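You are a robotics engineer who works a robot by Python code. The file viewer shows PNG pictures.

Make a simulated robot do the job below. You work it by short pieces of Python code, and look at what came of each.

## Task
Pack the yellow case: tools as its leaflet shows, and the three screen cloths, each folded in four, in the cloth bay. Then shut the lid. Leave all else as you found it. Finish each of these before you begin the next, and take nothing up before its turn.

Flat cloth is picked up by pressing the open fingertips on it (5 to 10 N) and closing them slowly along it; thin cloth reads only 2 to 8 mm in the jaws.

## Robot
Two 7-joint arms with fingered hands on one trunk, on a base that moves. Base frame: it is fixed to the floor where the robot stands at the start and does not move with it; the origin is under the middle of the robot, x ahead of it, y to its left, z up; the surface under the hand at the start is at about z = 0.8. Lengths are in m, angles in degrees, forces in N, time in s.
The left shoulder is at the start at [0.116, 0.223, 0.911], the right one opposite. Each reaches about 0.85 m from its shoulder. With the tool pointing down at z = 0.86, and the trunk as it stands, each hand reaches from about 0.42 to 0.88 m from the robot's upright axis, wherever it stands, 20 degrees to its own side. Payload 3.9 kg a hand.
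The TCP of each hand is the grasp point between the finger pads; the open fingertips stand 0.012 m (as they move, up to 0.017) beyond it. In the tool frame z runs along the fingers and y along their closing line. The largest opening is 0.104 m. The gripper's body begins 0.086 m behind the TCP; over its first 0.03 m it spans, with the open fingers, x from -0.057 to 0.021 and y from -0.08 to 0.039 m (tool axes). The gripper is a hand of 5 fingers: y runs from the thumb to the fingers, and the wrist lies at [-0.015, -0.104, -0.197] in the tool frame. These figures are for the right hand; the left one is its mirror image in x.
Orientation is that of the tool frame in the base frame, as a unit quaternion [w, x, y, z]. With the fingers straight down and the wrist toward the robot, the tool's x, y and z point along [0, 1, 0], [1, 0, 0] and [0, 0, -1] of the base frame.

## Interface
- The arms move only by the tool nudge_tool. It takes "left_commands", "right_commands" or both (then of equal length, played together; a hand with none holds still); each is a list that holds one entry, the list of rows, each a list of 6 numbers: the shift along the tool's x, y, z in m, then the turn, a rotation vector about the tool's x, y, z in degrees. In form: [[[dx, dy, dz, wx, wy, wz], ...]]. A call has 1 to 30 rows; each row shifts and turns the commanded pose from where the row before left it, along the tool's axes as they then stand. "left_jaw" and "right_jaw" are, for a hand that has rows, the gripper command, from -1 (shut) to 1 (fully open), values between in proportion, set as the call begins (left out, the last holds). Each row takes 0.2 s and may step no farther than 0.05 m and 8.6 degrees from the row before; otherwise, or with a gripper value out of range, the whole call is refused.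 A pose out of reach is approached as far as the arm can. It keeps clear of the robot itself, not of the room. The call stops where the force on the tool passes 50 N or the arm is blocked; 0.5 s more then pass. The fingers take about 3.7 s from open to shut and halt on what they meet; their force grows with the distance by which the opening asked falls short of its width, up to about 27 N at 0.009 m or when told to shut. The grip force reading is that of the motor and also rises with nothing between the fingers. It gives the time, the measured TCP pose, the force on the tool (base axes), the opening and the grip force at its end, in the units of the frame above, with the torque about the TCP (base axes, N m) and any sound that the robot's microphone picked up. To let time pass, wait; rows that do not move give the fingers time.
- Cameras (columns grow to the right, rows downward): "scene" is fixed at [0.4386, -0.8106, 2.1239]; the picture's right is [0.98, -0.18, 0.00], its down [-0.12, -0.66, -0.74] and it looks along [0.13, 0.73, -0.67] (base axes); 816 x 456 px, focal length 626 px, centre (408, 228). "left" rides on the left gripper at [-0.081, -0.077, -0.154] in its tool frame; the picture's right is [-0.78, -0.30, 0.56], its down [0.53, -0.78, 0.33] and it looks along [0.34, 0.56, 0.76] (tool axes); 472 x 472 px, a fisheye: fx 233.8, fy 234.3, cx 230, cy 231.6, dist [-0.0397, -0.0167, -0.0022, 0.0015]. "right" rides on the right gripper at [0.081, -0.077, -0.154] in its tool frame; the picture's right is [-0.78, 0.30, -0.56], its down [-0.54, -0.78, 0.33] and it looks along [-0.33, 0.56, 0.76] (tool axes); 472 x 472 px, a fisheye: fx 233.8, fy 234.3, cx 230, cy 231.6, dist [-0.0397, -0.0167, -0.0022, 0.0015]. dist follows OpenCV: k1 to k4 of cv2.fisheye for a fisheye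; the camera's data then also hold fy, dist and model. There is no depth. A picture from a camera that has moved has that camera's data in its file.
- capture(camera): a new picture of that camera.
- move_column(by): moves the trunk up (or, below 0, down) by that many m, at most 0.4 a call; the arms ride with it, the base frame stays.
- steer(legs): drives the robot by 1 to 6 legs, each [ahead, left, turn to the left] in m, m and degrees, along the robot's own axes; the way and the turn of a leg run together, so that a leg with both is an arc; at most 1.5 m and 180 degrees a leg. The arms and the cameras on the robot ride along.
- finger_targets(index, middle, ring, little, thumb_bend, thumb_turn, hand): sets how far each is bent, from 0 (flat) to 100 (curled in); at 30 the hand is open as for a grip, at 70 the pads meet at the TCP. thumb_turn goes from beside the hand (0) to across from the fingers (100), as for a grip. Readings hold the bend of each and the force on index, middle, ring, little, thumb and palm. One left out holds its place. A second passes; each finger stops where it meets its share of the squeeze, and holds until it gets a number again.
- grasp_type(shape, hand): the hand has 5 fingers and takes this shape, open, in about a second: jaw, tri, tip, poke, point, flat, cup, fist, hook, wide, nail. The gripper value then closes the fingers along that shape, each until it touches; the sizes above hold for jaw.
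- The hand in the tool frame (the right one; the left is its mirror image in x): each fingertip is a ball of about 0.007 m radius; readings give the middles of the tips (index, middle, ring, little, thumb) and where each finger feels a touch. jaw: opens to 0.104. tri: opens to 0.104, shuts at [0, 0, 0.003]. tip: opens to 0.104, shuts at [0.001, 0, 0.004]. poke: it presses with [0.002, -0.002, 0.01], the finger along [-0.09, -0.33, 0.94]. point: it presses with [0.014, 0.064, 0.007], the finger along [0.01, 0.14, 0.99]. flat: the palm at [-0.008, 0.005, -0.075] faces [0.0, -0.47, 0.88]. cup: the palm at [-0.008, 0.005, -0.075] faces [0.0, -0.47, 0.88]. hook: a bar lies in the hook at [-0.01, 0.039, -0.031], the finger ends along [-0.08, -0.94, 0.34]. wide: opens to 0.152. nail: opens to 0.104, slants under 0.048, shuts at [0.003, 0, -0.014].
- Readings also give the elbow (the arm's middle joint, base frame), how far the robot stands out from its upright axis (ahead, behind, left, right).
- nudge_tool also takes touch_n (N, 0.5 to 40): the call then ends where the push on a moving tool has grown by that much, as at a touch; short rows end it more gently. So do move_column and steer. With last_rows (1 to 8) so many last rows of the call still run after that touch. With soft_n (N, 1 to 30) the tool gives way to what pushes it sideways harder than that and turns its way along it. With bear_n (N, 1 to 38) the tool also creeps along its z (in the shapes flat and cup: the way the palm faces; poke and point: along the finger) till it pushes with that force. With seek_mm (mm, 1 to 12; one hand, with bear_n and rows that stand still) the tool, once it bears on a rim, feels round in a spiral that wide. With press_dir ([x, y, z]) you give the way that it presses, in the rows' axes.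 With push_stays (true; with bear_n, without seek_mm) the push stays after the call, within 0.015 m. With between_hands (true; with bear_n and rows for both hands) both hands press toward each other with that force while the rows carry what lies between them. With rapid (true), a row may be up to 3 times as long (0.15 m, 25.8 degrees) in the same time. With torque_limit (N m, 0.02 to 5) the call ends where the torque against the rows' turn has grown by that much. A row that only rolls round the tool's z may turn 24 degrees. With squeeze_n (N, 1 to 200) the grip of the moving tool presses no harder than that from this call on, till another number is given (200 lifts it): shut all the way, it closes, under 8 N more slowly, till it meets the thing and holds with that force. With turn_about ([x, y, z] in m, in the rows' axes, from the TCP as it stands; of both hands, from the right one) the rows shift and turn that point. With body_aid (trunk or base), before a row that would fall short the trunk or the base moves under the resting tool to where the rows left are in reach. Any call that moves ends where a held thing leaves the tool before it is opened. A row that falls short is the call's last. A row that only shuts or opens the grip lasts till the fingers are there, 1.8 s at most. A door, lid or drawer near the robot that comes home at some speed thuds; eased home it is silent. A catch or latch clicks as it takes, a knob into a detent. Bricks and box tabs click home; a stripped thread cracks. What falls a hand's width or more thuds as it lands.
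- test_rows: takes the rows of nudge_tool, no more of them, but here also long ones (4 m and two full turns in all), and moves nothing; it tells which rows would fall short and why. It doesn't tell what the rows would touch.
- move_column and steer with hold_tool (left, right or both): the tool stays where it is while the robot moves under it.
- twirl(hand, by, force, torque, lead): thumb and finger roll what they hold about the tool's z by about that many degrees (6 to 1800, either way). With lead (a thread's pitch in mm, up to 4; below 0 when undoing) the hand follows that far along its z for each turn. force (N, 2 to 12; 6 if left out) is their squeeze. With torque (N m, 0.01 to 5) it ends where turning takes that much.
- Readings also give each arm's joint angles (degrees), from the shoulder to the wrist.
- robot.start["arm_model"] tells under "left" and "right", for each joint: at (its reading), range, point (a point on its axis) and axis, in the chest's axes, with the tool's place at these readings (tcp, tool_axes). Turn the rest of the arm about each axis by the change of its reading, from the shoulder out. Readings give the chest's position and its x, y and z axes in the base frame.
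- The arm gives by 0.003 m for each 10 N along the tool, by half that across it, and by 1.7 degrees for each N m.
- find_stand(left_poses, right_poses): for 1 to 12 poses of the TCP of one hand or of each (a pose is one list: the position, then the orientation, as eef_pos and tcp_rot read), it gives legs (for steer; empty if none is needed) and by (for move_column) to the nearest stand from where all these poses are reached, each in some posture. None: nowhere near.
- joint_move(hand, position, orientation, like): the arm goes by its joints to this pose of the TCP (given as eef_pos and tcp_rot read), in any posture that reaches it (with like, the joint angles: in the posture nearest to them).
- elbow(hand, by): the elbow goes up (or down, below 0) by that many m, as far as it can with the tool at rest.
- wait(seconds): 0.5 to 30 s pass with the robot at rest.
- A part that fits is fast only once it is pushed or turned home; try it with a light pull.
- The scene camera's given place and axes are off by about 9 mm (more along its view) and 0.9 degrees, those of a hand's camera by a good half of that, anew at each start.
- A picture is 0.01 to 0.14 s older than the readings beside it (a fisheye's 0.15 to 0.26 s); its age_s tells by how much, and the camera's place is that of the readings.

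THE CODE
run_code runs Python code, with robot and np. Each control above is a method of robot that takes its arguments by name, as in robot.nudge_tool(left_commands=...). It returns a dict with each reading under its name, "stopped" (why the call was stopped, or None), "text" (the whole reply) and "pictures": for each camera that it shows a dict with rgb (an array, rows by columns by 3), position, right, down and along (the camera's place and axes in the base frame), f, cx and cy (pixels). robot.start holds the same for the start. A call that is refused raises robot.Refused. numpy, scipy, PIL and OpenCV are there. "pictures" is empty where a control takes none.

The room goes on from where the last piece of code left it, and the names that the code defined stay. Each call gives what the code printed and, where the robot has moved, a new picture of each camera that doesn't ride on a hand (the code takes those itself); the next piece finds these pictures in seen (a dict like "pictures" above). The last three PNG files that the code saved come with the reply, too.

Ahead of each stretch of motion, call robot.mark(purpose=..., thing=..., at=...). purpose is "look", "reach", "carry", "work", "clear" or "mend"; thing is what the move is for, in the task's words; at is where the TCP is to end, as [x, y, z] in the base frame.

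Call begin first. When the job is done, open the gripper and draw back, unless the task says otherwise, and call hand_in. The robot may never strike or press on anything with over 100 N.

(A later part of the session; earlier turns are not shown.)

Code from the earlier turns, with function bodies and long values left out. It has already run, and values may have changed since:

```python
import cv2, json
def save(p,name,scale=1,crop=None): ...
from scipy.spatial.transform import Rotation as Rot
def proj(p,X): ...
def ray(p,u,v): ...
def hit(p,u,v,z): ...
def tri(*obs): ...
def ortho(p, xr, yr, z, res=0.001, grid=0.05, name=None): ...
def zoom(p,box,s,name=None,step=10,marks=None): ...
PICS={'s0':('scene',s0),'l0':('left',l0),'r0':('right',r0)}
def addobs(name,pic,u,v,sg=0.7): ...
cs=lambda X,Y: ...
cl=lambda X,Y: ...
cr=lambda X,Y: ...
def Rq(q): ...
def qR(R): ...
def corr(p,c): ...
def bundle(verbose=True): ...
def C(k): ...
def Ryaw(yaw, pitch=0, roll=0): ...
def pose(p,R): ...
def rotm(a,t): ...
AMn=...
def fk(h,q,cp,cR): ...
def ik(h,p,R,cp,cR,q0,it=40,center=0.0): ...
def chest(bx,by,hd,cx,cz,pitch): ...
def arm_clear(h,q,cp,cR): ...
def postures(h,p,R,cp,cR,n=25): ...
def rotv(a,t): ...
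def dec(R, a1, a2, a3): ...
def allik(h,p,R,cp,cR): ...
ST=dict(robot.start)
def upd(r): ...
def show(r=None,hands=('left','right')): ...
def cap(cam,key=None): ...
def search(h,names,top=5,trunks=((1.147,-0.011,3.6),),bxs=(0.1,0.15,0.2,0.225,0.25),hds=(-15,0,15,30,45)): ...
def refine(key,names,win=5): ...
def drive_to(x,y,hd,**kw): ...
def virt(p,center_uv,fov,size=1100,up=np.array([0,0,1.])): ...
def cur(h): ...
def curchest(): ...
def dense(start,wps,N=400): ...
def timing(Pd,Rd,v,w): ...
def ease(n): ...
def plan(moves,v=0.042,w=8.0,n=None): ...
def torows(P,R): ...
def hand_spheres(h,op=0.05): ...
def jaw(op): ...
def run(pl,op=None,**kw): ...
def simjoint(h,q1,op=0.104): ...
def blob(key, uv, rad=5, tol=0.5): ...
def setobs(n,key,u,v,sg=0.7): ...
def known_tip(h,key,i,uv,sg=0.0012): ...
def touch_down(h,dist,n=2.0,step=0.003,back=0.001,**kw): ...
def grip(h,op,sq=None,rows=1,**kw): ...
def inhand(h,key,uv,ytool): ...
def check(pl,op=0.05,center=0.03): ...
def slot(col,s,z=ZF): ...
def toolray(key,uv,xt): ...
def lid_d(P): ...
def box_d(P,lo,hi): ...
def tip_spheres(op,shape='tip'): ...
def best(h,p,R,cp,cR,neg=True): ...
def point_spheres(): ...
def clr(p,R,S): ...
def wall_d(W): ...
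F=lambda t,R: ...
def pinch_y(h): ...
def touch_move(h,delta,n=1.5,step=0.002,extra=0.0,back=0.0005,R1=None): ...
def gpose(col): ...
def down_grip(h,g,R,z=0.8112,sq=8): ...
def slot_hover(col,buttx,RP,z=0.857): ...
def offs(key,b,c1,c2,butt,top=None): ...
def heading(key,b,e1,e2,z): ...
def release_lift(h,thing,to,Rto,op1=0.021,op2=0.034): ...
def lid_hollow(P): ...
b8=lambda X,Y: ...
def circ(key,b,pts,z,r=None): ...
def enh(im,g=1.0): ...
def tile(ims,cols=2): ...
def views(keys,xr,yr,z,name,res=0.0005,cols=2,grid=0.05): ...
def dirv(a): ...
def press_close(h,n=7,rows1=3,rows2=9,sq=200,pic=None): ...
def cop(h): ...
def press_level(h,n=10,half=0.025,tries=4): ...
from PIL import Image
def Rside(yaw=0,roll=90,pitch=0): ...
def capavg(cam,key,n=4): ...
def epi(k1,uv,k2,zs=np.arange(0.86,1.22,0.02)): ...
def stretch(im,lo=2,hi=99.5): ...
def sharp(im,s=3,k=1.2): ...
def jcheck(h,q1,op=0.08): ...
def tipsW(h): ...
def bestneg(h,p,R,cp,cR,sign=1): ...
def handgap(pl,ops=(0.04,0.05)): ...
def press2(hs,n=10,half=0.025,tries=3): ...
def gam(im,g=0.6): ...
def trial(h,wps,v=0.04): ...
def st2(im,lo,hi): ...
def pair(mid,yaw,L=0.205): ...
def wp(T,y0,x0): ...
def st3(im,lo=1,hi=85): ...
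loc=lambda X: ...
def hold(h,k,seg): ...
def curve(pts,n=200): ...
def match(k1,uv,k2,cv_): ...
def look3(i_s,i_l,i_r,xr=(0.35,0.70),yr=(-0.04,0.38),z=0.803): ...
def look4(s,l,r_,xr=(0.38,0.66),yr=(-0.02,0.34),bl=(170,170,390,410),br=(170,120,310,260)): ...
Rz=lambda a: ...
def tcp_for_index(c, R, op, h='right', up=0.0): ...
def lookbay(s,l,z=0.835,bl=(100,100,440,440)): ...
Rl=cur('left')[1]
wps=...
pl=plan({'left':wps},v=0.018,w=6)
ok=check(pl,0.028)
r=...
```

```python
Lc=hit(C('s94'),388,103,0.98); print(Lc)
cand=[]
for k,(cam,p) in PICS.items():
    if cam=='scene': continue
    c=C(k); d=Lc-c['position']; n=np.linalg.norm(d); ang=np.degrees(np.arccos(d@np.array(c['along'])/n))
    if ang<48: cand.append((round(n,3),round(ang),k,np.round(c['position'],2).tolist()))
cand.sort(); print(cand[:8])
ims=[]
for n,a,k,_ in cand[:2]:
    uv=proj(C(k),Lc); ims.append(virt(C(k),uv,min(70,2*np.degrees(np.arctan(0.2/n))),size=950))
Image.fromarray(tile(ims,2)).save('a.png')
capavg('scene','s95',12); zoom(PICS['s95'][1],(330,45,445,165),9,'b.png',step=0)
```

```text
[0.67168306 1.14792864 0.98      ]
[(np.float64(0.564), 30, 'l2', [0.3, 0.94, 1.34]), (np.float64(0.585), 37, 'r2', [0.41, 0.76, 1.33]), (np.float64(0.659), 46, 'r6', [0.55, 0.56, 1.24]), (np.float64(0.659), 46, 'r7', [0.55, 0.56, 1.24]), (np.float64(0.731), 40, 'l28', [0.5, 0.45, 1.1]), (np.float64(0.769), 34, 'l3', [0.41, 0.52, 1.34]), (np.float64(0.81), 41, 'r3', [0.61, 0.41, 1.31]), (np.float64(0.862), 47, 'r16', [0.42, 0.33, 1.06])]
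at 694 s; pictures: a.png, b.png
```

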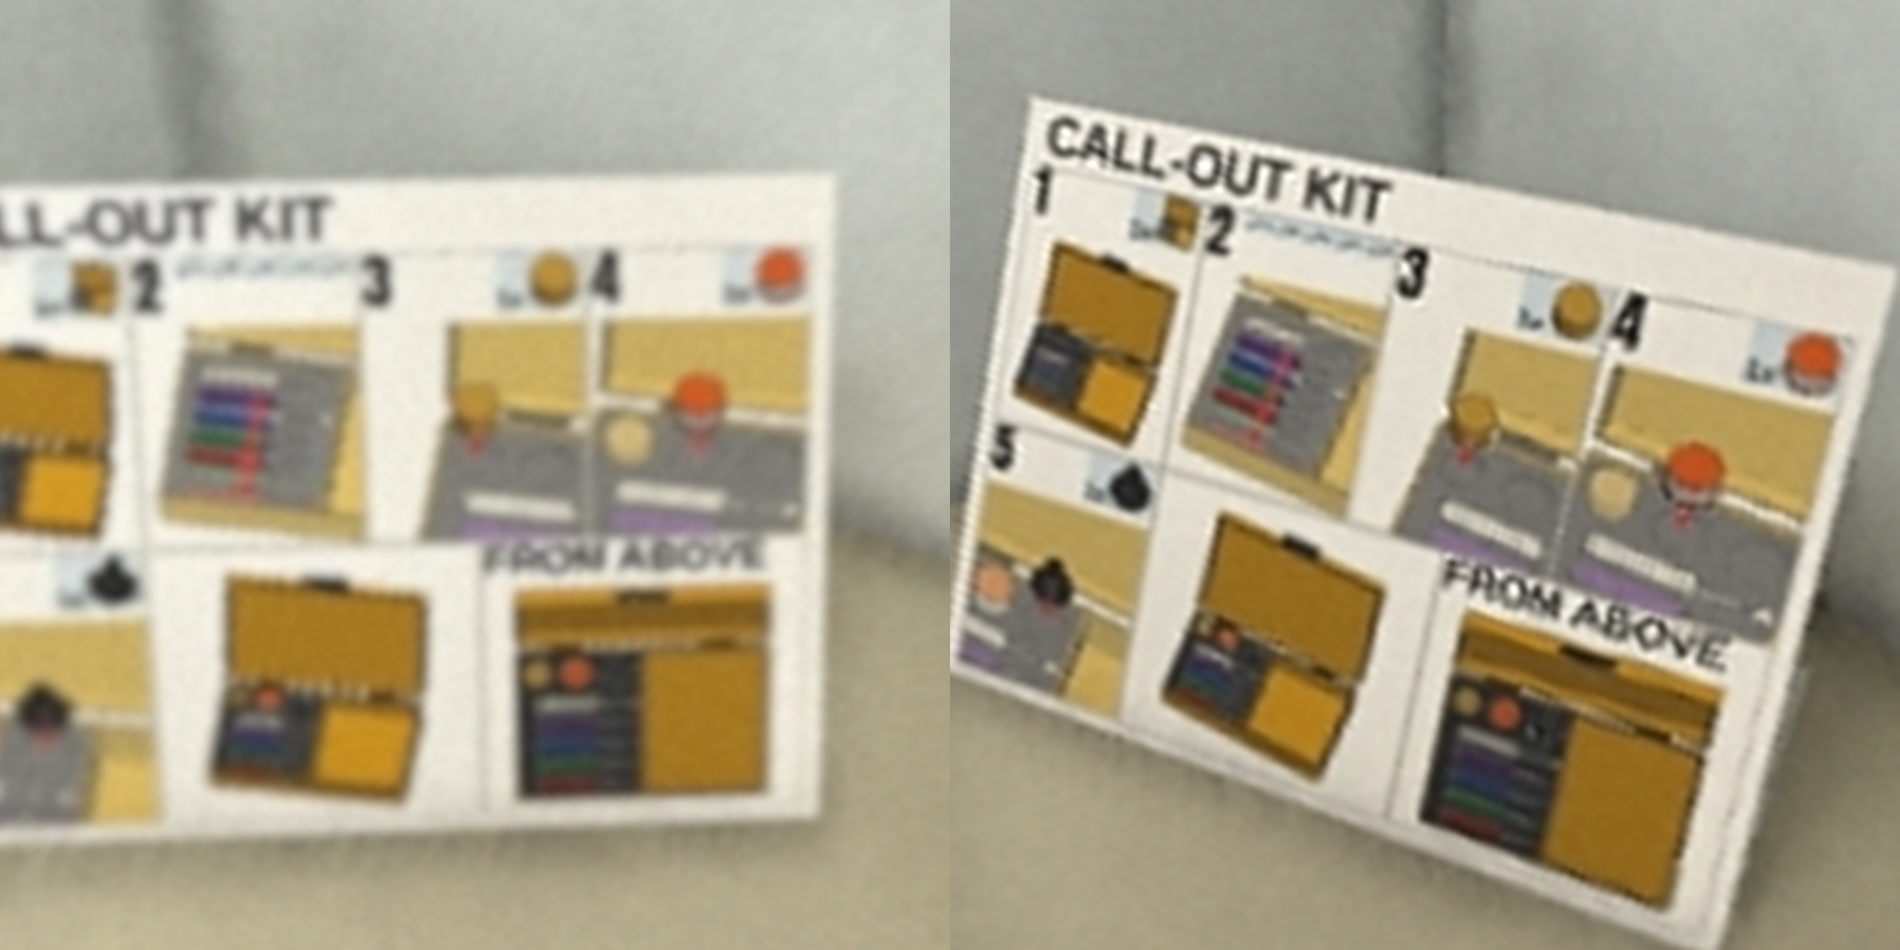

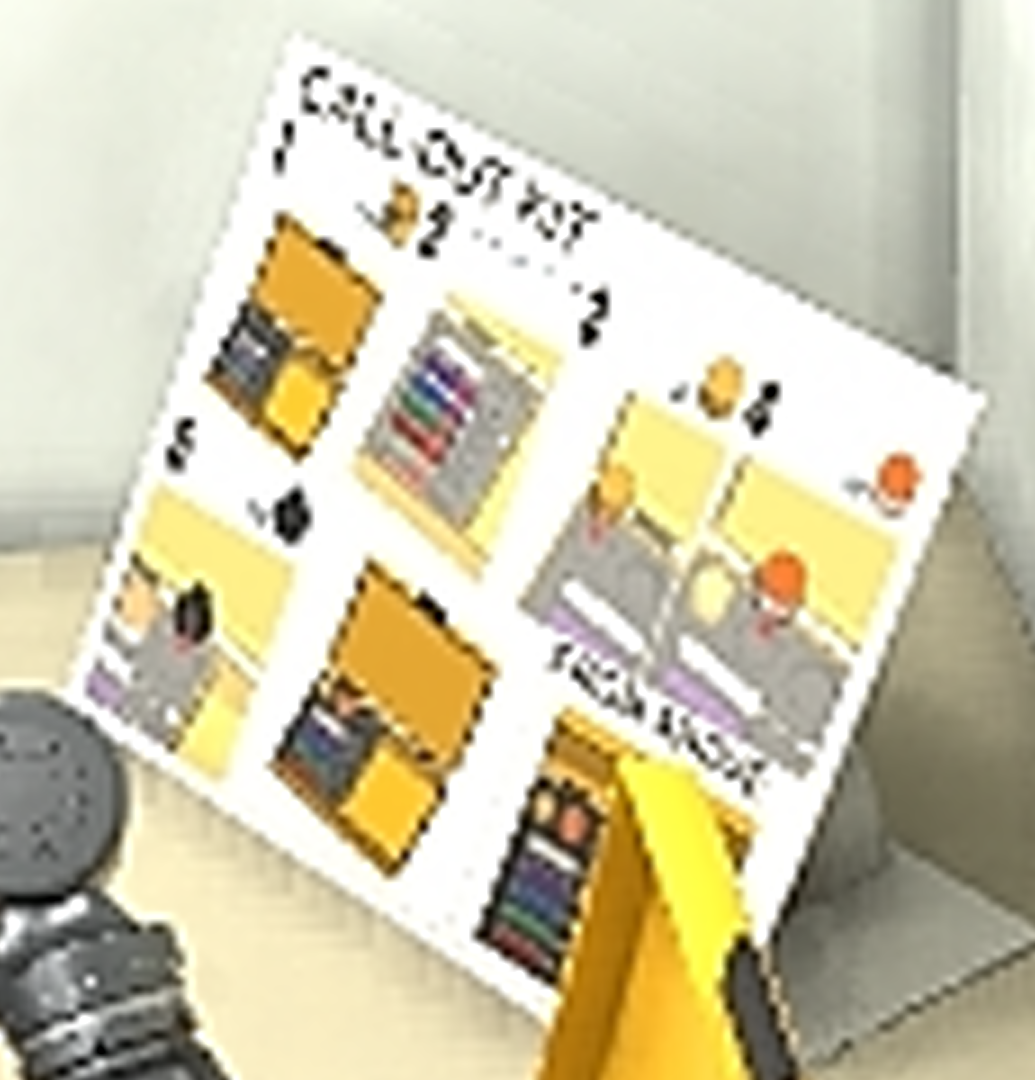

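```python
cp,cR=curchest()
H=np.array([0.607,0.65,0.848]); RZ=Rz(1.2)
def lidpose(th,delta,roll=0,u=0.25,w=0.007,dy=0.0):
    t=np.radians(th); U=RZ@np.array([-np.cos(t),0,np.sin(t)]); W=RZ@np.array([np.sin(t),0,np.cos(t)])
    R=Ryaw(1.2,th-90+delta,0)@Rot.from_euler('y',roll,degrees=True).as_matrix()
    return H+u*U+w*W+dy*RZ[:,1],R
print(AMn['left']['rng'].tolist())
for roll in (-25,0,20):
  for dend in (15,25):
    pre=[(np.array([0.50,0.62,1.03]),Ryaw(-45,-3,0)),(np.array([0.57,0.64,1.125]),Ryaw(-10,0,roll*0.7)),lidpose(105.8,-16,roll,u=0.29),lidpose(105.8,-16,roll)]
    arc=[lidpose(th,-16+(dend+16)*(105.8-th)/105.8,roll) for th in np.linspace(98,0,12)]
    pl=plan({'left':pre+arc},v=0.03); q=np.array(ST['left_joint angles'],float); rng=AMn['left']['rng']; out=[]
    for p,R in zip(*pl['left']):
        q,ok=ik('left',p,R,cp,cR,q,center=0.03); out.append((ok,np.minimum(q-rng[:,0],rng[:,1]-q).min()))
    o=np.array(out); print(roll,dend,o[:,0].all(),o[:,1].min().round(),o[:,1].argmin(),len(o),q.round(),'elb',fk('left',q,cp,cR)[2][3].round(2),'z',R[:,2].round(2))
```

```text
[[-66.0, 170.0], [-23.0, 147.0], [-147.0, 147.0], [2.0, 144.0], [-164.0, 164.0], [-115.0, 115.0], [-172.0, 172.0]]
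-25 15 False 2.0 14 32 [ 168.  -21.  -23.    4.  128. -113. -170.] elb [0.12 0.27 1.44] z [ 0.88 -0.4  -0.23]
-25 25 False 2.0 14 32 [ 160.  -21. -104.    4.   70. -100. -170.] elb [0.18 0.26 1.42] z [ 0.83 -0.41 -0.38]
0 15 False 2.0 26 31 [ 140.  145. -145.  103.   20.   45.   20.] elb [-0.12  0.59  0.94] z [ 0.97  0.02 -0.26]
0 25 False 2.0 27 31 [ 134.  145. -145.  109.   20.   32.   22.] elb [-0.13  0.59  0.96] z [ 0.91  0.02 -0.42]
20 15 False 2.0 28 32 [  54.   76. -131.  108.  -74. -113.  143.] elb [0.11 0.71 1.08] z [ 0.9   0.36 -0.24]
20 25 True 2.0 28 32 [  68.   82. -143.  116.  -72. -102.  139.] elb [0.09 0.72 1.11] z [ 0.84  0.36 -0.4 ]
at 694 s; pictures: none, as the robot has not moved
```

```python
def arcplan(r0,r1,d0,d1,n=12):
    pre=[(np.array([0.50,0.62,1.03]),Ryaw(-45,-3,0)),(np.array([0.57,0.64,1.125]),Ryaw(-10,0,r0*0.7)),lidpose(105.8,d0,r0,u=0.29),lidpose(105.8,d0,r0)]
    arc=[lidpose(th,d0+(d1-d0)*s,r0+(r1-r0)*s) for th,s in zip(np.linspace(105.8,0,n+1)[1:],np.linspace(0,1,n+1)[1:])]
    return pre,arc
res=[]
for r0 in (0,20,35):
  for r1 in (20,35,50,65):
    for d1 in (20,35):
        pre,arc=arcplan(r0,r1,-16,d1)
        pl=plan({'left':pre+arc},v=0.03); q=np.array(ST['left_joint angles'],float); out=[]; Q=[]
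        for p,R in zip(*pl['left']):
            q,ok=ik('left',p,R,cp,cR,q,center=0.03); out.append((ok,np.minimum(q-rng[:,0],rng[:,1]-q).min())); Q.append(q)
        o=np.array(out); Q=np.array(Q)
        print(r0,r1,d1,o[:,0].all(),o[:,1].min().round(),o[:,1].argmin(),len(o),q.round(),'maxstep',np.abs(np.diff(Q,axis=0)).max().round(),'elb',fk('left',q,cp,cR)[2][3].round(2))
```

```text
0 20 20 False 2.0 27 31 [ 134.  145. -145.  118.   58.   41.  -33.] maxstep 80.0 elb [-0.14  0.59  0.96]
0 20 35 False 2.0 28 31 [ 130.  145. -145.  125.  -94.  -25.  122.] maxstep 22.0 elb [-0.15  0.59  0.98]
0 35 20 False 2.0 27 31 [  38.   75. -109.  114.  -67. -113.  125.] maxstep 22.0 elb [0.1  0.71 1.06]
0 35 35 False 2.0 24 31 [  72.   80. -142.  125.  -57. -106.  119.] maxstep 19.0 elb [0.11 0.72 1.1 ]
0 50 20 False 2.0 23 31 [   8.   67.  -68.  113.  -71. -113.  106.] maxstep 26.0 elb [0.07 0.69 1.  ]
0 50 35 False 2.0 24 31 [  37.   74. -102.  122.  -55. -113.  102.] maxstep 17.0 elb [0.11 0.71 1.05]
0 65 20 False 2.0 23 31 [  -0.   55.  -50.  108.  -77. -113.   90.] maxstep 30.0 elb [0.05 0.65 0.94]
0 65 35 False 2.0 23 31 [   6.   62.  -60.  116.  -65. -113.   80.] maxstep 28.0 elb [0.07 0.68 0.98]
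20 20 20 True 2.0 28 32 [  64.   78. -141.  112.  -72. -110.  142.] maxstep 20.0 elb [0.11 0.71 1.09]
20 20 35 True 2.0 29 32 [  77.   92. -145.  123.  -70.  -85.  133.] maxstep 19.0 elb [0.04 0.72 1.13]
20 35 20 False 2.0 24 32 [  37.   75. -108.  114.  -67. -113.  125.] maxstep 17.0 elb [0.1  0.71 1.06]
20 35 35 False 2.0 24 32 [  60.   82. -129.  125.  -58. -103.  118.] maxstep 16.0 elb [0.1  0.72 1.1 ]
20 50 20 False 2.0 24 32 [   7.   67.  -68.  113.  -71. -113.  106.] maxstep 24.0 elb [0.07 0.69 1.  ]
20 50 35 False 2.0 24 32 [  36.   74. -100.  122.  -55. -113.  101.] maxstep 14.0 elb [0.11 0.71 1.05]
20 65 20 False 2.0 24 32 [  -0.   55.  -50.  108.  -77. -113.   90.] maxstep 29.0 elb [0.05 0.65 0.94]
20 65 35 False 2.0 24 32 [   6.   62.  -60.  116.  -65. -113.   80.] maxstep 25.0 elb [0.07 0.68 0.98]
35 20 20 True 2.0 25 32 [  62.   79. -139.  112.  -72. -109.  141.] maxstep 19.0 elb [0.11 0.71 1.09]
35 20 35 False 2.0 25 32 [  77.   92. -145.  123.  -70.  -85.  133.] maxstep 18.0 elb [0.04 0.72 1.13]
35 35 20 False 2.0 24 32 [  36.   75. -107.  114.  -68. -113.  125.] maxstep 16.0 elb [0.1  0.71 1.06]
35 35 35 False 2.0 24 32 [  53.   82. -121.  125.  -59. -102.  117.] maxstep 15.0 elb [0.09 0.72 1.1 ]
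35 50 20 False 2.0 24 32 [   7.   67.  -68.  113.  -71. -113.  106.] maxstep 23.0 elb [0.07 0.69 1.  ]
35 50 35 False 2.0 24 32 [  36.   74. -100.  122.  -55. -113.  101.] maxstep 13.0 elb [0.11 0.71 1.05]
35 65 20 False 2.0 27 32 [  -0.   55.  -50.  108.  -77. -113.   90.] maxstep 27.0 elb [0.05 0.65 0.94]
35 65 35 False 2.0 24 32 [   6.   62.  -60.  116.  -65. -113.   80.] maxstep 23.0 elb [0.07 0.68 0.98]
at 694 s; pictures: none, as the robot has not moved
```

```python
def runik(wps,q0=None,center=0.05):
    pl=plan({'left':wps},v=0.02); q=np.array(ST['left_joint angles'] if q0 is None else q0,float); out=[]; Q=[]
    for p,R in zip(*pl['left']):
        q,ok=ik('left',p,R,cp,cR,q,center=center); out.append((ok,np.minimum(q-rng[:,0],rng[:,1]-q).min())); Q.append(q)
    return np.array(out),np.array(Q)
for r0,r1 in ((0,0),(10,10),(20,20),(0,-15)):
  for d0 in (-16,-28):
    for d1 in (45,55):
        pre,arc=arcplan(r0,r1,d0,d1)
        o,Q=runik(pre+arc)
        print(r0,r1,d0,d1,o[:,0].all(),o[:,1].min().round(),o[:,1].argmin(),len(o),Q[-1].round(),'maxstep',np.abs(np.diff(Q,axis=0)).max().round())
pre,arc=arcplan(10,10,-16,45); o,Q=runik(pre+arc); print(Q[::2].round())
```

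```text
0 0 -16 45 True 3.0 44 45 [ 125.  141. -144.  120.   11.    7.   40.] maxstep 10.0
0 0 -16 55 True 8.0 44 45 [ 117.  132. -139.  124.   16.   -4.   44.] maxstep 10.0
0 0 -28 45 True 3.0 44 45 [ 125.  141. -144.  120.    8.    7.   43.] maxstep 9.0
0 0 -28 55 True 8.0 44 45 [ 117.  132. -139.  124.   15.   -4.   45.] maxstep 9.0
10 10 -16 45 False 2.0 43 45 [ 130.  145. -145.  125.  -37.   -4.   76.] maxstep 11.0
10 10 -16 55 True 4.0 44 45 [ 118.  132. -143.  129.  -24.  -17.   75.] maxstep 10.0
10 10 -28 45 False 2.0 43 45 [ 130.  145. -145.  125.  -42.   -4.   81.] maxstep 9.0
10 10 -28 55 True 4.0 44 45 [ 117.  131. -143.  129.  -27.  -18.   78.] maxstep 9.0
20 20 -16 45 True 2.0 37 45 [  84.  102. -142.  128.  -63.  -66.  123.] maxstep 12.0
20 20 -16 55 True 3.0 38 45 [  83.  107. -132.  133.  -48.  -53.  109.] maxstep 11.0
20 20 -28 45 True 2.0 37 45 [  77.  101. -136.  128.  -63.  -68.  124.] maxstep 10.0
20 20 -28 55 True 2.0 38 45 [  79.  106. -129.  133.  -48.  -54.  111.] maxstep 10.0
0 -15 -16 45 False 2.0 42 45 [ 136.  145. -139.  110.  138.  -30.  -80.] maxstep 12.0
0 -15 -16 55 True 9.0 44 45 [ 130.  138. -137.  113.  123.  -26.  -57.] maxstep 10.0
0 -15 -28 45 False 2.0 42 45 [ 136.  145. -139.  110.  138.  -30.  -80.] maxstep 12.0
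0 -15 -28 55 True 9.0 44 45 [ 130.  138. -137.  113.  123.  -26.  -57.] maxstep 9.0
[[  87.   75.  -83.   75.  130.  -78.  -77.]
 [  89.   78.  -80.   80.  126.  -75.  -64.]
 [  92.   79.  -77.   84.  118.  -73.  -47.]
 [  96.   78.  -74.   86.  108.  -74.  -31.]
 [ 100.   75.  -71.   86.   98.  -77.  -17.]
 [ 103.   69.  -71.   83.   87.  -81.   -5.]
 [ 104.   63.  -72.   76.   79.  -82.    1.]
 [ 104.   56.  -72.   66.   74.  -80.    1.]
 [ 105.   48.  -72.   53.   71.  -78.   -1.]
 [ 104.   42.  -72.   43.   68.  -76.   -4.]
 [ 100.   49.  -71.   56.   68.  -75.    2.]
 [  97.   59.  -69.   73.   67.  -75.   10.]
 [  95.   68.  -67.   87.   67.  -73.   16.]
 [  91.   77.  -66.  100.   66.  -69.   21.]
 [  87.   86.  -65.  110.   65.  -63.   26.]
 [  84.   96.  -67.  120.   62.  -54.   32.]
 [  80.  105.  -71.  127.   54.  -44.   40.]
 [  80.  113.  -81.  133.   39.  -34.   51.]
 [  87.  118.  -96.  136.   18.  -28.   64.]
 [  98.  123. -115.  137.   -2.  -24.   73.]
 [ 112.  130. -132.  134.  -19.  -19.   77.]
 [ 124.  141. -143.  129.  -30.  -10.   76.]
 [ 130.  145. -145.  125.  -37.   -4.   76.]]
at 694 s; pictures: none, as the robot has not moved
```

```python
def testwps(wps,h='left'):
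    p,R=cur(h); P=np.array([p]+[w[0] for w in wps]); Rs=np.array([R]+[w[1] for w in wps])
    t=robot.test_rows(**{h+'_commands':[torows(P,Rs)]})['text']
    return ' | '.join(l[:420] for l in t.split('\n') if 'fingertips' not in l)
for r0,r1,d0,d1 in ((0,0,-16,15),(0,0,-16,30),(0,0,-16,45),(0,0,-16,55),(15,15,-16,25),(15,15,-16,45),(0,-15,-16,45)):
    pre,arc=arcplan(r0,r1,d0,d1,n=20)
    print((r0,r1,d0,d1),testwps(pre+arc))
```

```text
(0, 0, -16, 15) every row is in reach
(0, 0, -16, 30) every row is in reach
(0, 0, -16, 45) every row is in reach
(0, 0, -16, 55) every row is in reach
(15, 15, -16, 25) every row is in reach
(15, 15, -16, 45) every row is in reach
(0, -15, -16, 45) every row is in reach
at 694 s; pictures: scene
```

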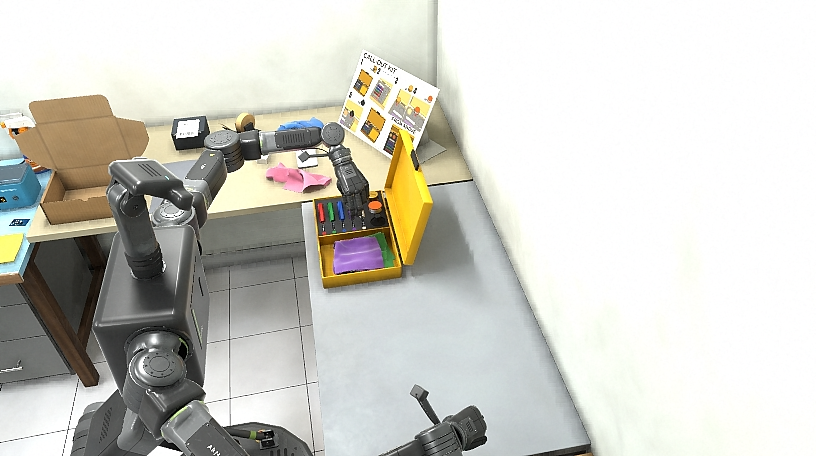

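```python
for d1 in (15,25,40):
    p,R=lidpose(0,d1,0); o=allik('left',p,R,cp,cR)
    idx=np.argsort(-o['m']); print('d1',d1,'n',len(idx),'wrist',(p+R@np.array([0.015,-0.104,-0.197])).round(3))
    seen_=[]
    for i in idx:
        if any(np.linalg.norm(o['E'][i]-e)<0.06 for e in seen_): continue
        seen_.append(o['E'][i]); print('  m %.0f'%o['m'][i],o['Q'][i].round(),o['E'][i].round(2))
for uv in ((240,208),(300,202),(100,222)): print([hit(C('s95'),*uv,z).round(3) for z in (0.76,0.80)])
```

```text
Traceback (most recent call last):
  File "code290", line 3, in <module>
    p,R=lidpose(0,d1,0); o=allik('left',p,R,cp,cR)
                           ~~~~~^^^^^^^^^^^^^^^^^^
  File "code9", line 27, in allik
    z=Z[h]; Rc=cR.T@R; W=cR.T@(np.asarray(p)-cp)+Rc@z['wt']; d=W-z['P'][1]; D=np.linalg.norm(d)
      ~^^^
IndexError: only integers, slices (`:`), ellipsis (`...`), numpy.newaxis (`None`) and integer or boolean arrays are valid indices
at 694 s; pictures: none, as the robot has not moved
```

```python
rs=np.random.RandomState(0)
for d1 in (15,25,40):
    p,R=lidpose(0,d1,0); sols=[]
    for k in range(150):
        q,ok=ik('left',p,R,cp,cR,rs.uniform(rng[:,0],rng[:,1]),it=80)
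        if ok: sols.append((np.minimum(q-rng[:,0],rng[:,1]-q).min(),q,fk('left',q,cp,cR)[2][3]))
    sols.sort(key=lambda s:-s[0]); print('d1',d1,len(sols),'wrist',(p+R@np.array([0.015,-0.104,-0.197])).round(3))
    seen_=[]
    for m,q,E in sols:
        if any(np.linalg.norm(E-e)<0.08 and np.sign(q[5])==s_ for e,s_ in seen_): continue
        seen_.append((E,np.sign(q[5]))); print('  m %.0f'%m,q.round(),E.round(2))
for uv in ((240,208),(300,202),(100,222)): print([hit(C('s95'),*uv,z).round(3) for z in (0.76,0.80)])
```

```text
d1 15 97 wrist [0.14  0.655 0.806]
  m 36 [-30.  14.  36. 100. -15.  45.  48.] [-0.1   0.48  0.87]
  m 25 [-29.  80. -38. 100.  82.  90. -16.] [0.03 0.72 1.08]
  m 23 [-43.  38.  17. 100.  35.  50.   9.] [-0.12  0.6   0.96]
  m 22 [ -15.   -1.   54.  100.  132.  -57. -107.] [-0.04  0.41  0.83]
  m 21 [-13.  -2.  56. 100. -50.  58.  74.] [-0.03  0.4   0.83]
  m 18 [-48.  61.  -1. 100.  65.  70. -10.] [-0.06  0.68  1.03]
  m 14 [ -0.  -9.  70. 100. 114. -72. -96.] [0.04 0.37 0.82]
  m 13 [  6. -10.  77. 100. -72.  78.  86.] [0.07 0.36 0.82]
  m 12 [ 25. -11.  98. 100.  92. -98. -91.] [0.17 0.35 0.84]
  m 9 [  36.   83. -110.  100.  -91. -100.  163.] [0.08 0.72 1.09]
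  m 7 [ 34.  -9. 108. 100. -96. 108.  89.] [0.22 0.37 0.86]
  m 4 [ -28.   12.   39.  100.  160.  -46. -128.] [-0.1   0.47  0.87]
  m 2 [ -39.   29.   24.  100. -162.  -45. -158.] [-0.12  0.56  0.92]
  m 2 [ -48.   62.   -1.  100. -115.  -70.  170.] [-0.06  0.68  1.03]
d1 25 89 wrist [0.134 0.655 0.844]
  m 34 [-32.  13.  41. 108. -33.  36.  67.] [-0.11  0.48  0.88]
  m 28 [  39.   90. -110.  108.   91.   87.  -17.] [0.05 0.72 1.13]
  m 26 [-21.   3.  51. 108. 124. -46. -97.] [-0.07  0.43  0.84]
  m 25 [-41.  25.  31. 108.   2.  31.  38.] [-0.14  0.54  0.92]
  m 23 [-17.  -0.  55. 108. -63.  52.  87.] [-0.05  0.41  0.83]
  m 17 [-49.  39.  23. 108.  36.  36.  10.] [-0.14  0.6   0.98]
  m 16 [ -5.  -7.  67. 108. 104. -66. -86.] [0.02 0.37 0.82]
  m 12 [ 10. -11.  82. 108.  93. -82. -84.] [0.1  0.35 0.82]
  m 12 [ 10. -11.  82. 108. -87.  82.  96.] [0.1  0.35 0.82]
  m 12 [ 26. -11.  98. 108.  82. -98. -85.] [0.18 0.35 0.84]
  m 9 [  61.   90. -132.  108.  -89.  -87.  163.] [0.05 0.72 1.13]
  m 8 [ -47.   35.   25.  108. -152.  -34. -164.] [-0.14  0.59  0.96]
  m 3 [ -60.   60.   13.  108. -113.  -56.  169.] [-0.08  0.68  1.06]
  m 2 [ -36.   18.   36.  108.  162.  -32. -126.] [-0.13  0.51  0.9 ]
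d1 40 79 wrist [0.139 0.655 0.902]
  m 27 [-34.  16.  44. 117. 109. -29. -73.] [-0.12  0.49  0.89]
  m 27 [-32.  14.  46. 117. -74.  33. 109.] [-0.11  0.48  0.88]
  m 27 [  39.  100. -104.  117.   95.   66.  -19.] [0.02 0.72 1.17]
  m 27 [-31. 105. -46. 117. 103.  82. -16.] [0.1  0.72 1.2 ]
  m 27 [-21.   5.  54. 117.  95. -47. -67.] [-0.07  0.44  0.84]
  m 24 [-15.   1.  58. 117. -90.  55. 113.] [-0.04  0.41  0.83]
  m 23 [-43.  25.  38. 117. -47.  18.  89.] [-0.15  0.54  0.93]
  m 20 [ -45.   28.   37.  117.  144.  -15. -100.] [-0.15  0.56  0.94]
  m 17 [ -2.  -6.  69. 117.  82. -71. -68.] [0.03 0.38 0.82]
  m 16 [  2.  -7.  72. 117. -99.  74. 112.] [0.05 0.37 0.82]
  m 13 [-53.  38.  33. 117.  23.  14.  26.] [-0.15  0.6   0.99]
  m 11 [  74.  105. -133.  117.  -89.  -57.  161.] [-0.02  0.71  1.15]
  m 10 [  32.  -10.   98.  117.   63. -105.  -78.] [0.21 0.36 0.86]
  m 9 [-16. 102. -58. 117. -79. -77. 163.] [0.08 0.72 1.19]
  m 4 [  38.   -9.  103.  117. -121.  111.   98.] [0.24 0.37 0.87]
  m 2 [  94.  112. -145.  117.   85.   47.  -19.] [-0.06  0.7   1.13]
  m 2 [ -56.   42.   32.  117. -139.  -16. -170.] [-0.14  0.62  1.01]
[array([0.12 , 0.928, 0.76 ]), array([0.13 , 0.877, 0.8  ])]
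[array([0.324, 0.922, 0.76 ]), array([0.328, 0.871, 0.8  ])]
[array([-0.342,  0.94 ,  0.76 ]), array([-0.319,  0.888,  0.8  ])]
at 694 s; pictures: none, as the robot has not moved
```

```python
robot.mark(purpose="reach",thing="lid of the yellow case",at=[0.62,0.648,1.145])
wL=[(np.array([0.50,0.622,1.035]),Ryaw(-42,-3,0)),(np.array([0.555,0.64,1.12]),Ryaw(-12,-3,0)),(np.array([0.625,0.648,1.145]),Ryaw(1.2,-3,0))]
wR=[(np.array([0.58,-0.10,0.97]),Ryaw(20,0,20)),(np.array([0.50,-0.10,1.02]),Ryaw(20,0,8))]
pl=plan({'left':wL,'right':wR},v=0.04,w=8); ok=check(pl,0.03)
if ok:
    r=run(pl,op={'right':0.09}); show(r,('left','right'))
    capavg('scene','s96',6); capavg('left','l112',4)
    Image.fromarray(cv2.resize(gam(PICS['l112'][1]['rgb'],0.8),None,fx=2.5,fy=2.5,interpolation=cv2.INTER_CUBIC)).save('a.png')
    zoom(PICS['s96'][1],(370,100,450,200),10,'b.png',step=10)
```

```text
left rows 11 ok True jmargin 33 arm-lid 0.144 hand-lid 0.053 (row 11) zmin 0.936 wall 0.277 elbz 1.14 q [108.0, 57.0, -76.0, 64.0, 81.0, -78.0, 6.0] elb [0.24 0.66 1.2 ]
right rows 11 ok True jmargin 30 arm-lid 0.605 hand-lid 0.539 (row 0) zmin 0.891 wall 0.251 elbz 1.06 q [78.0, 72.0, -58.0, 114.0, 85.0, -71.0, 25.0] elb [ 0.19 -0.36  1.12]
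test: every row is in reach
t 696.8 stopped None base [0.035, 0.1757, 1.2] chest [0.0238, 0.1731, 1.1459]
left [0.6242, 0.6483, 1.1454] yaw 1.4 z [ 0.05  0.   -1.  ] F [0.1, -0.2, -0.3] open 0.0283 gf 0.1 ff [0.1, 0.0, 0.0, 0.0, 0.0, 0.0] 
   q [114.7, 57.6, -86.5, 63.6, 86.2, -74.4, 6.3] elb [0.232, 0.666, 1.214]
right [0.5, -0.1006, 1.0198] yaw 19.7 z [-0.05  0.14 -0.99] F [0.1, -0.2, 0.3] open 0.0923 gf 0.0 ff [0.0, 0.0, 0.0, 0.0, 0.0, 0.0] 
   q [80.0, 72.8, -60.7, 114.0, 85.7, -69.4, 25.2] elb [0.186, -0.355, 1.127]
at 697 s; pictures: scene, a.png, b.png
```

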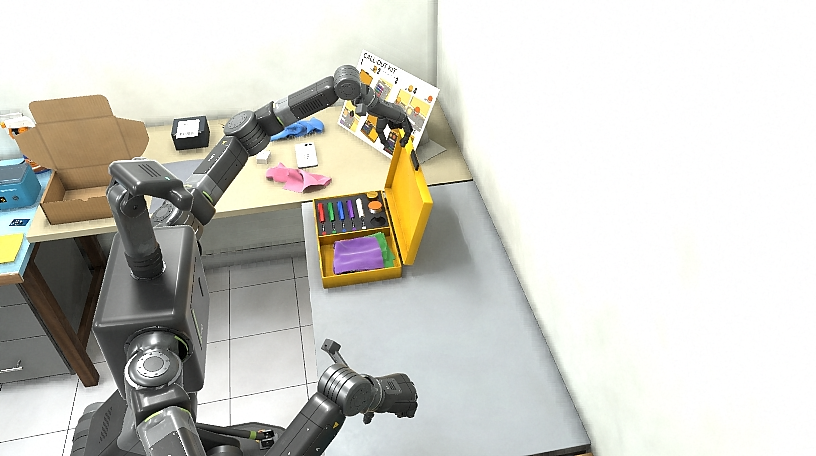

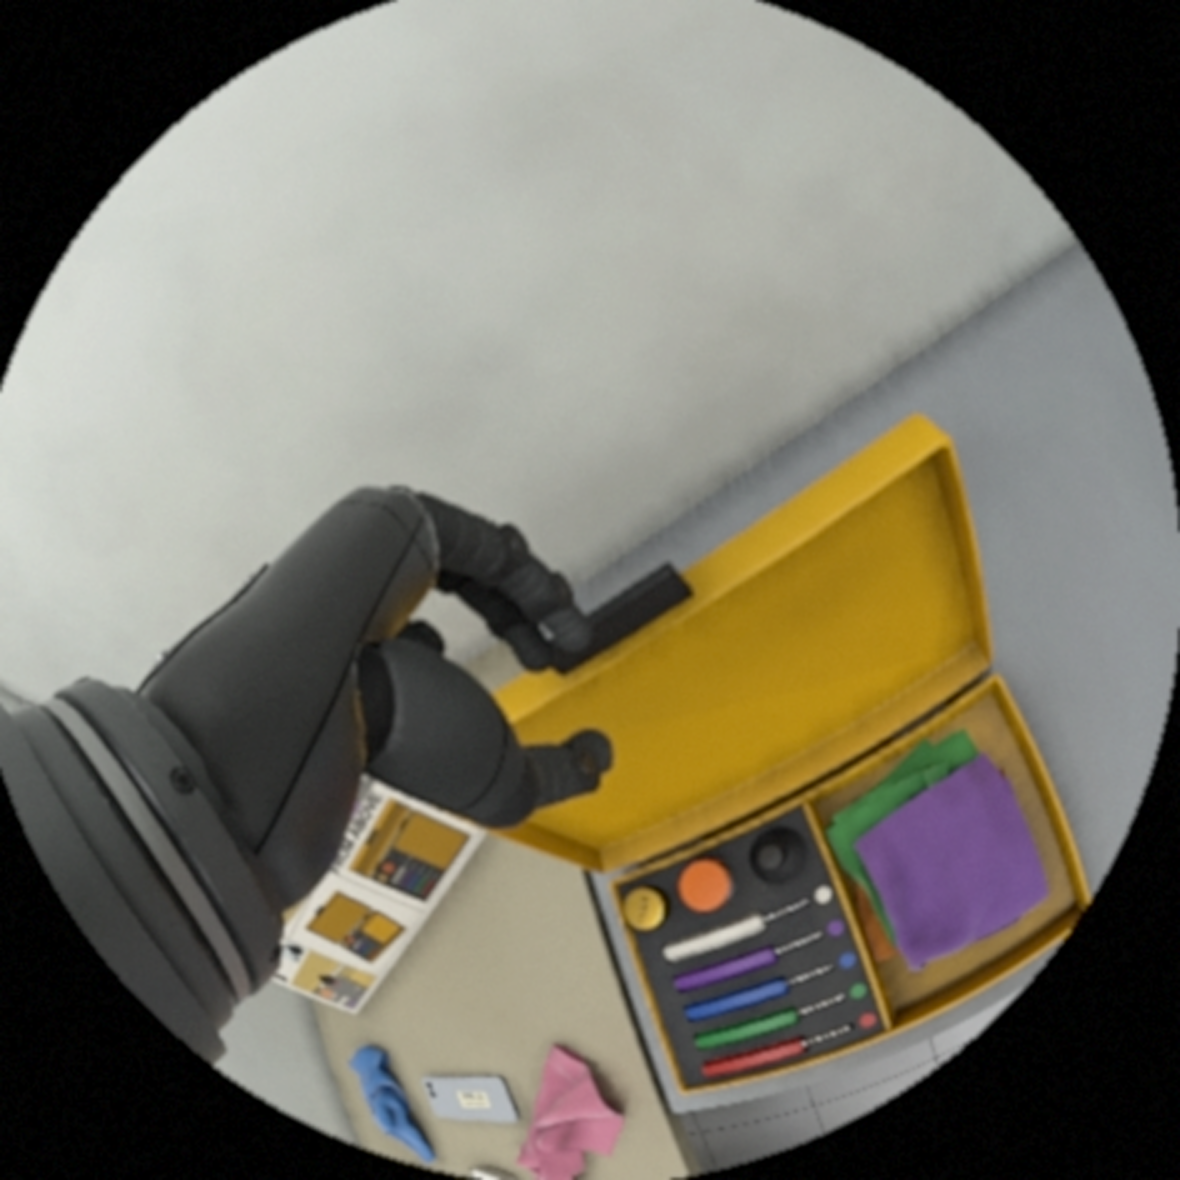

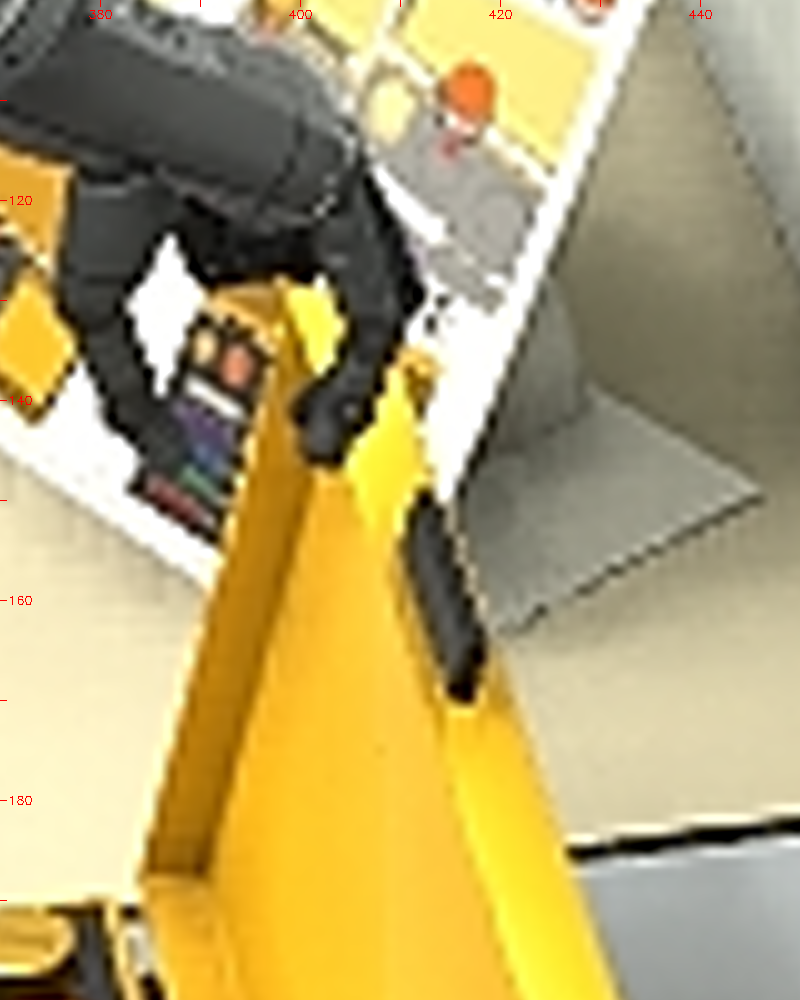

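```python
a=zoom(gam(PICS['l112'][1]['rgb'],0.55),(205,210,295,285),11,step=5)
b=zoom(gam(PICS['s96'][1]['rgb'],0.6),(400,142,430,178),23,step=2)
Image.fromarray(tile([a,b],2)).save('a.png')
a=zoom(gam(PICS['l112'][1]['rgb'],0.8),(225,155,445,385),4.2,step=10)
b=zoom(gam(PICS['s96'][1]['rgb'],0.9),(375,180,445,285),9.2,step=5)
Image.fromarray(tile([a,b],2)).save('b.png')
```

```text
at 697 s; pictures: a.png, b.png
```

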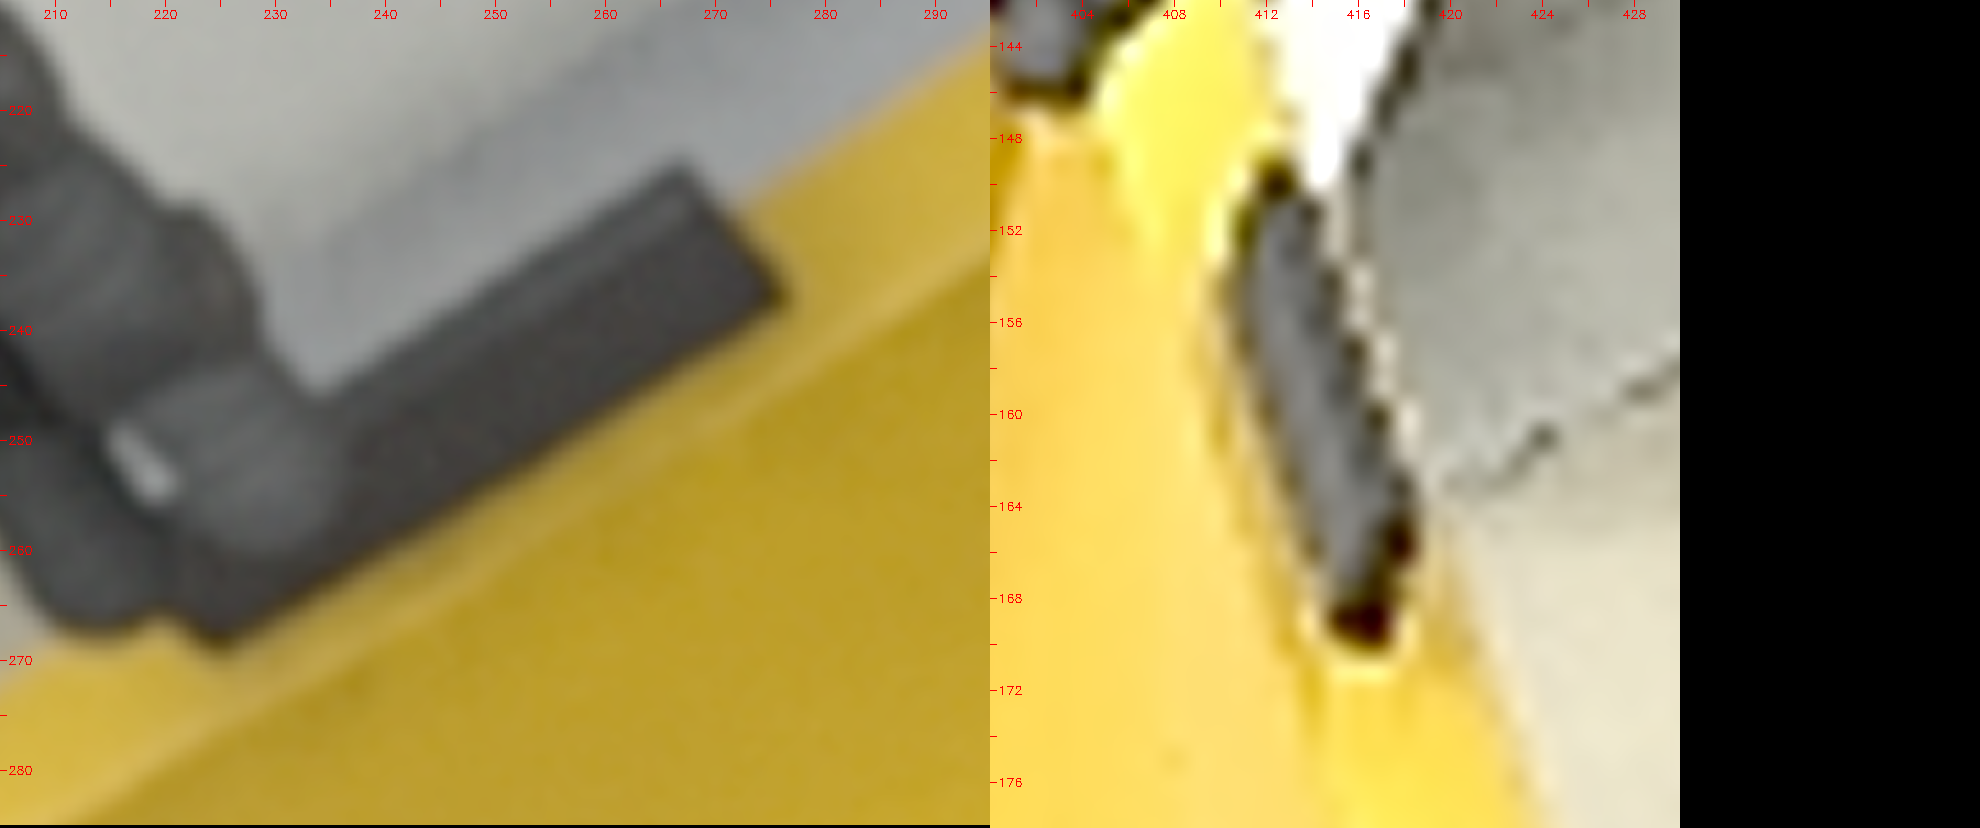

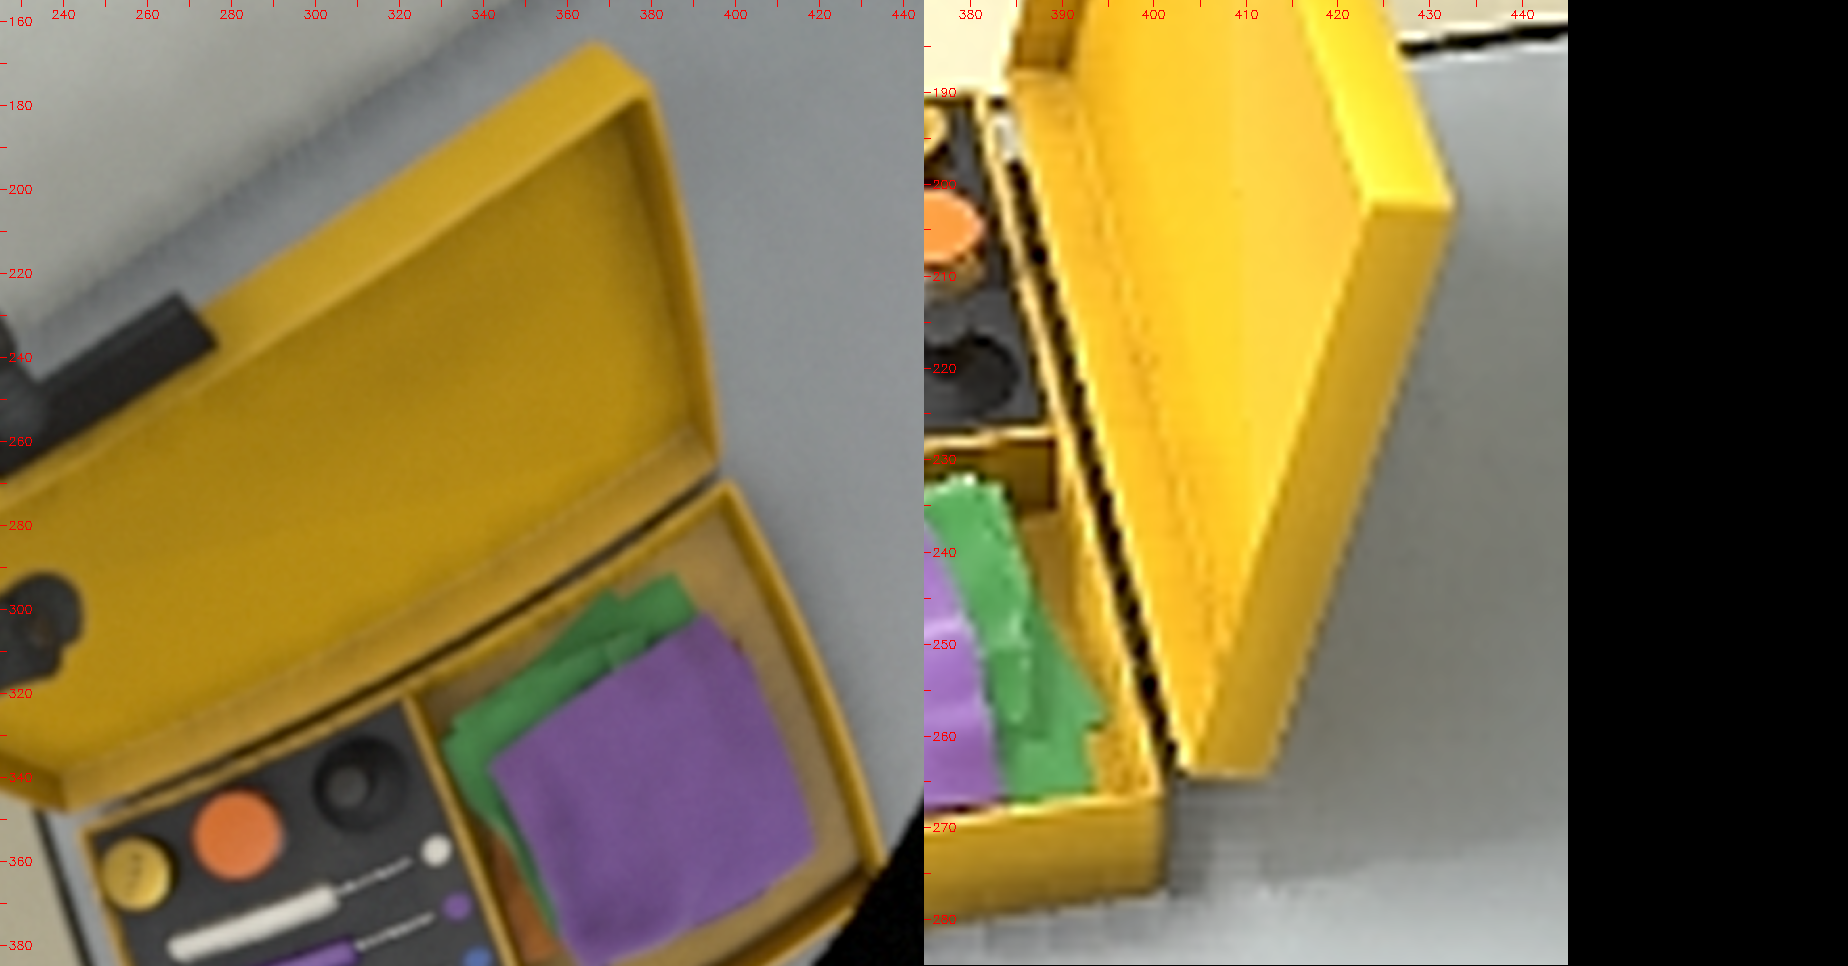

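```python
L,S_=C('l112'),C('s96')
pts={'tab base R inner':((277,237),(415.0,170.0)),'tab top R outer':((267,224),(418.6,165.3)),'tab top R inner':((268.5,228.5),(416.7,165.3)),'tab base L inner':((225.3,269.8),(410,154)),
 'rim top R':((380.3,176),(423.2,202.2)),'outer top R':((367,164.5),(432.6,202.3)),'rim bottom R':((396.3,266),(403.2,264)),'rim bottom L':((240.5,348),(384.2,187.5)),
 'case back R':((399.5,269.5),(401.2,266.3)),'case back L':((243.8,352.3),(381.5,190))}
X={}
for k,(a,b) in pts.items():
    X[k],e=tri((L,*a),(S_,*b)); print(k,X[k].round(4),np.round(e,4))
print('front R',hit(S_,323,277.3,0.846),'front L',hit(S_,312.3,198.7,0.846),hit(L,273,437,0.846))
```

```text
tab base R inner [0.6758 0.6097 1.0726] [0.0008 0.0008]
tab top R outer [0.6868 0.6099 1.088 ] [0.0018 0.0018]
tab top R inner [0.6813 0.6108 1.0878] [0.0013 0.0013]
tab base L inner [0.6738 0.6867 1.0741] [0.0002 0.0002]
rim top R [0.6715 0.466  1.0701] [0.0005 0.0005]
outer top R [0.6975 0.4673 1.0651] [0. 0.]
rim bottom R [0.6128 0.4658 0.8514] [0.0007 0.0007]
rim bottom L [0.6087 0.832  0.8507] [0.0003 0.0003]
case back R [0.6051 0.4623 0.8466] [0.0019 0.0019]
case back L [0.5986 0.833  0.8407] [0.0011 0.0011]
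front R [0.38296935 0.45981708 0.846     ] front L [0.37153056 0.82268372 0.846     ] [0.36877086 0.82442327 0.846     ]
at 697 s; pictures: none, as the robot has not moved
```

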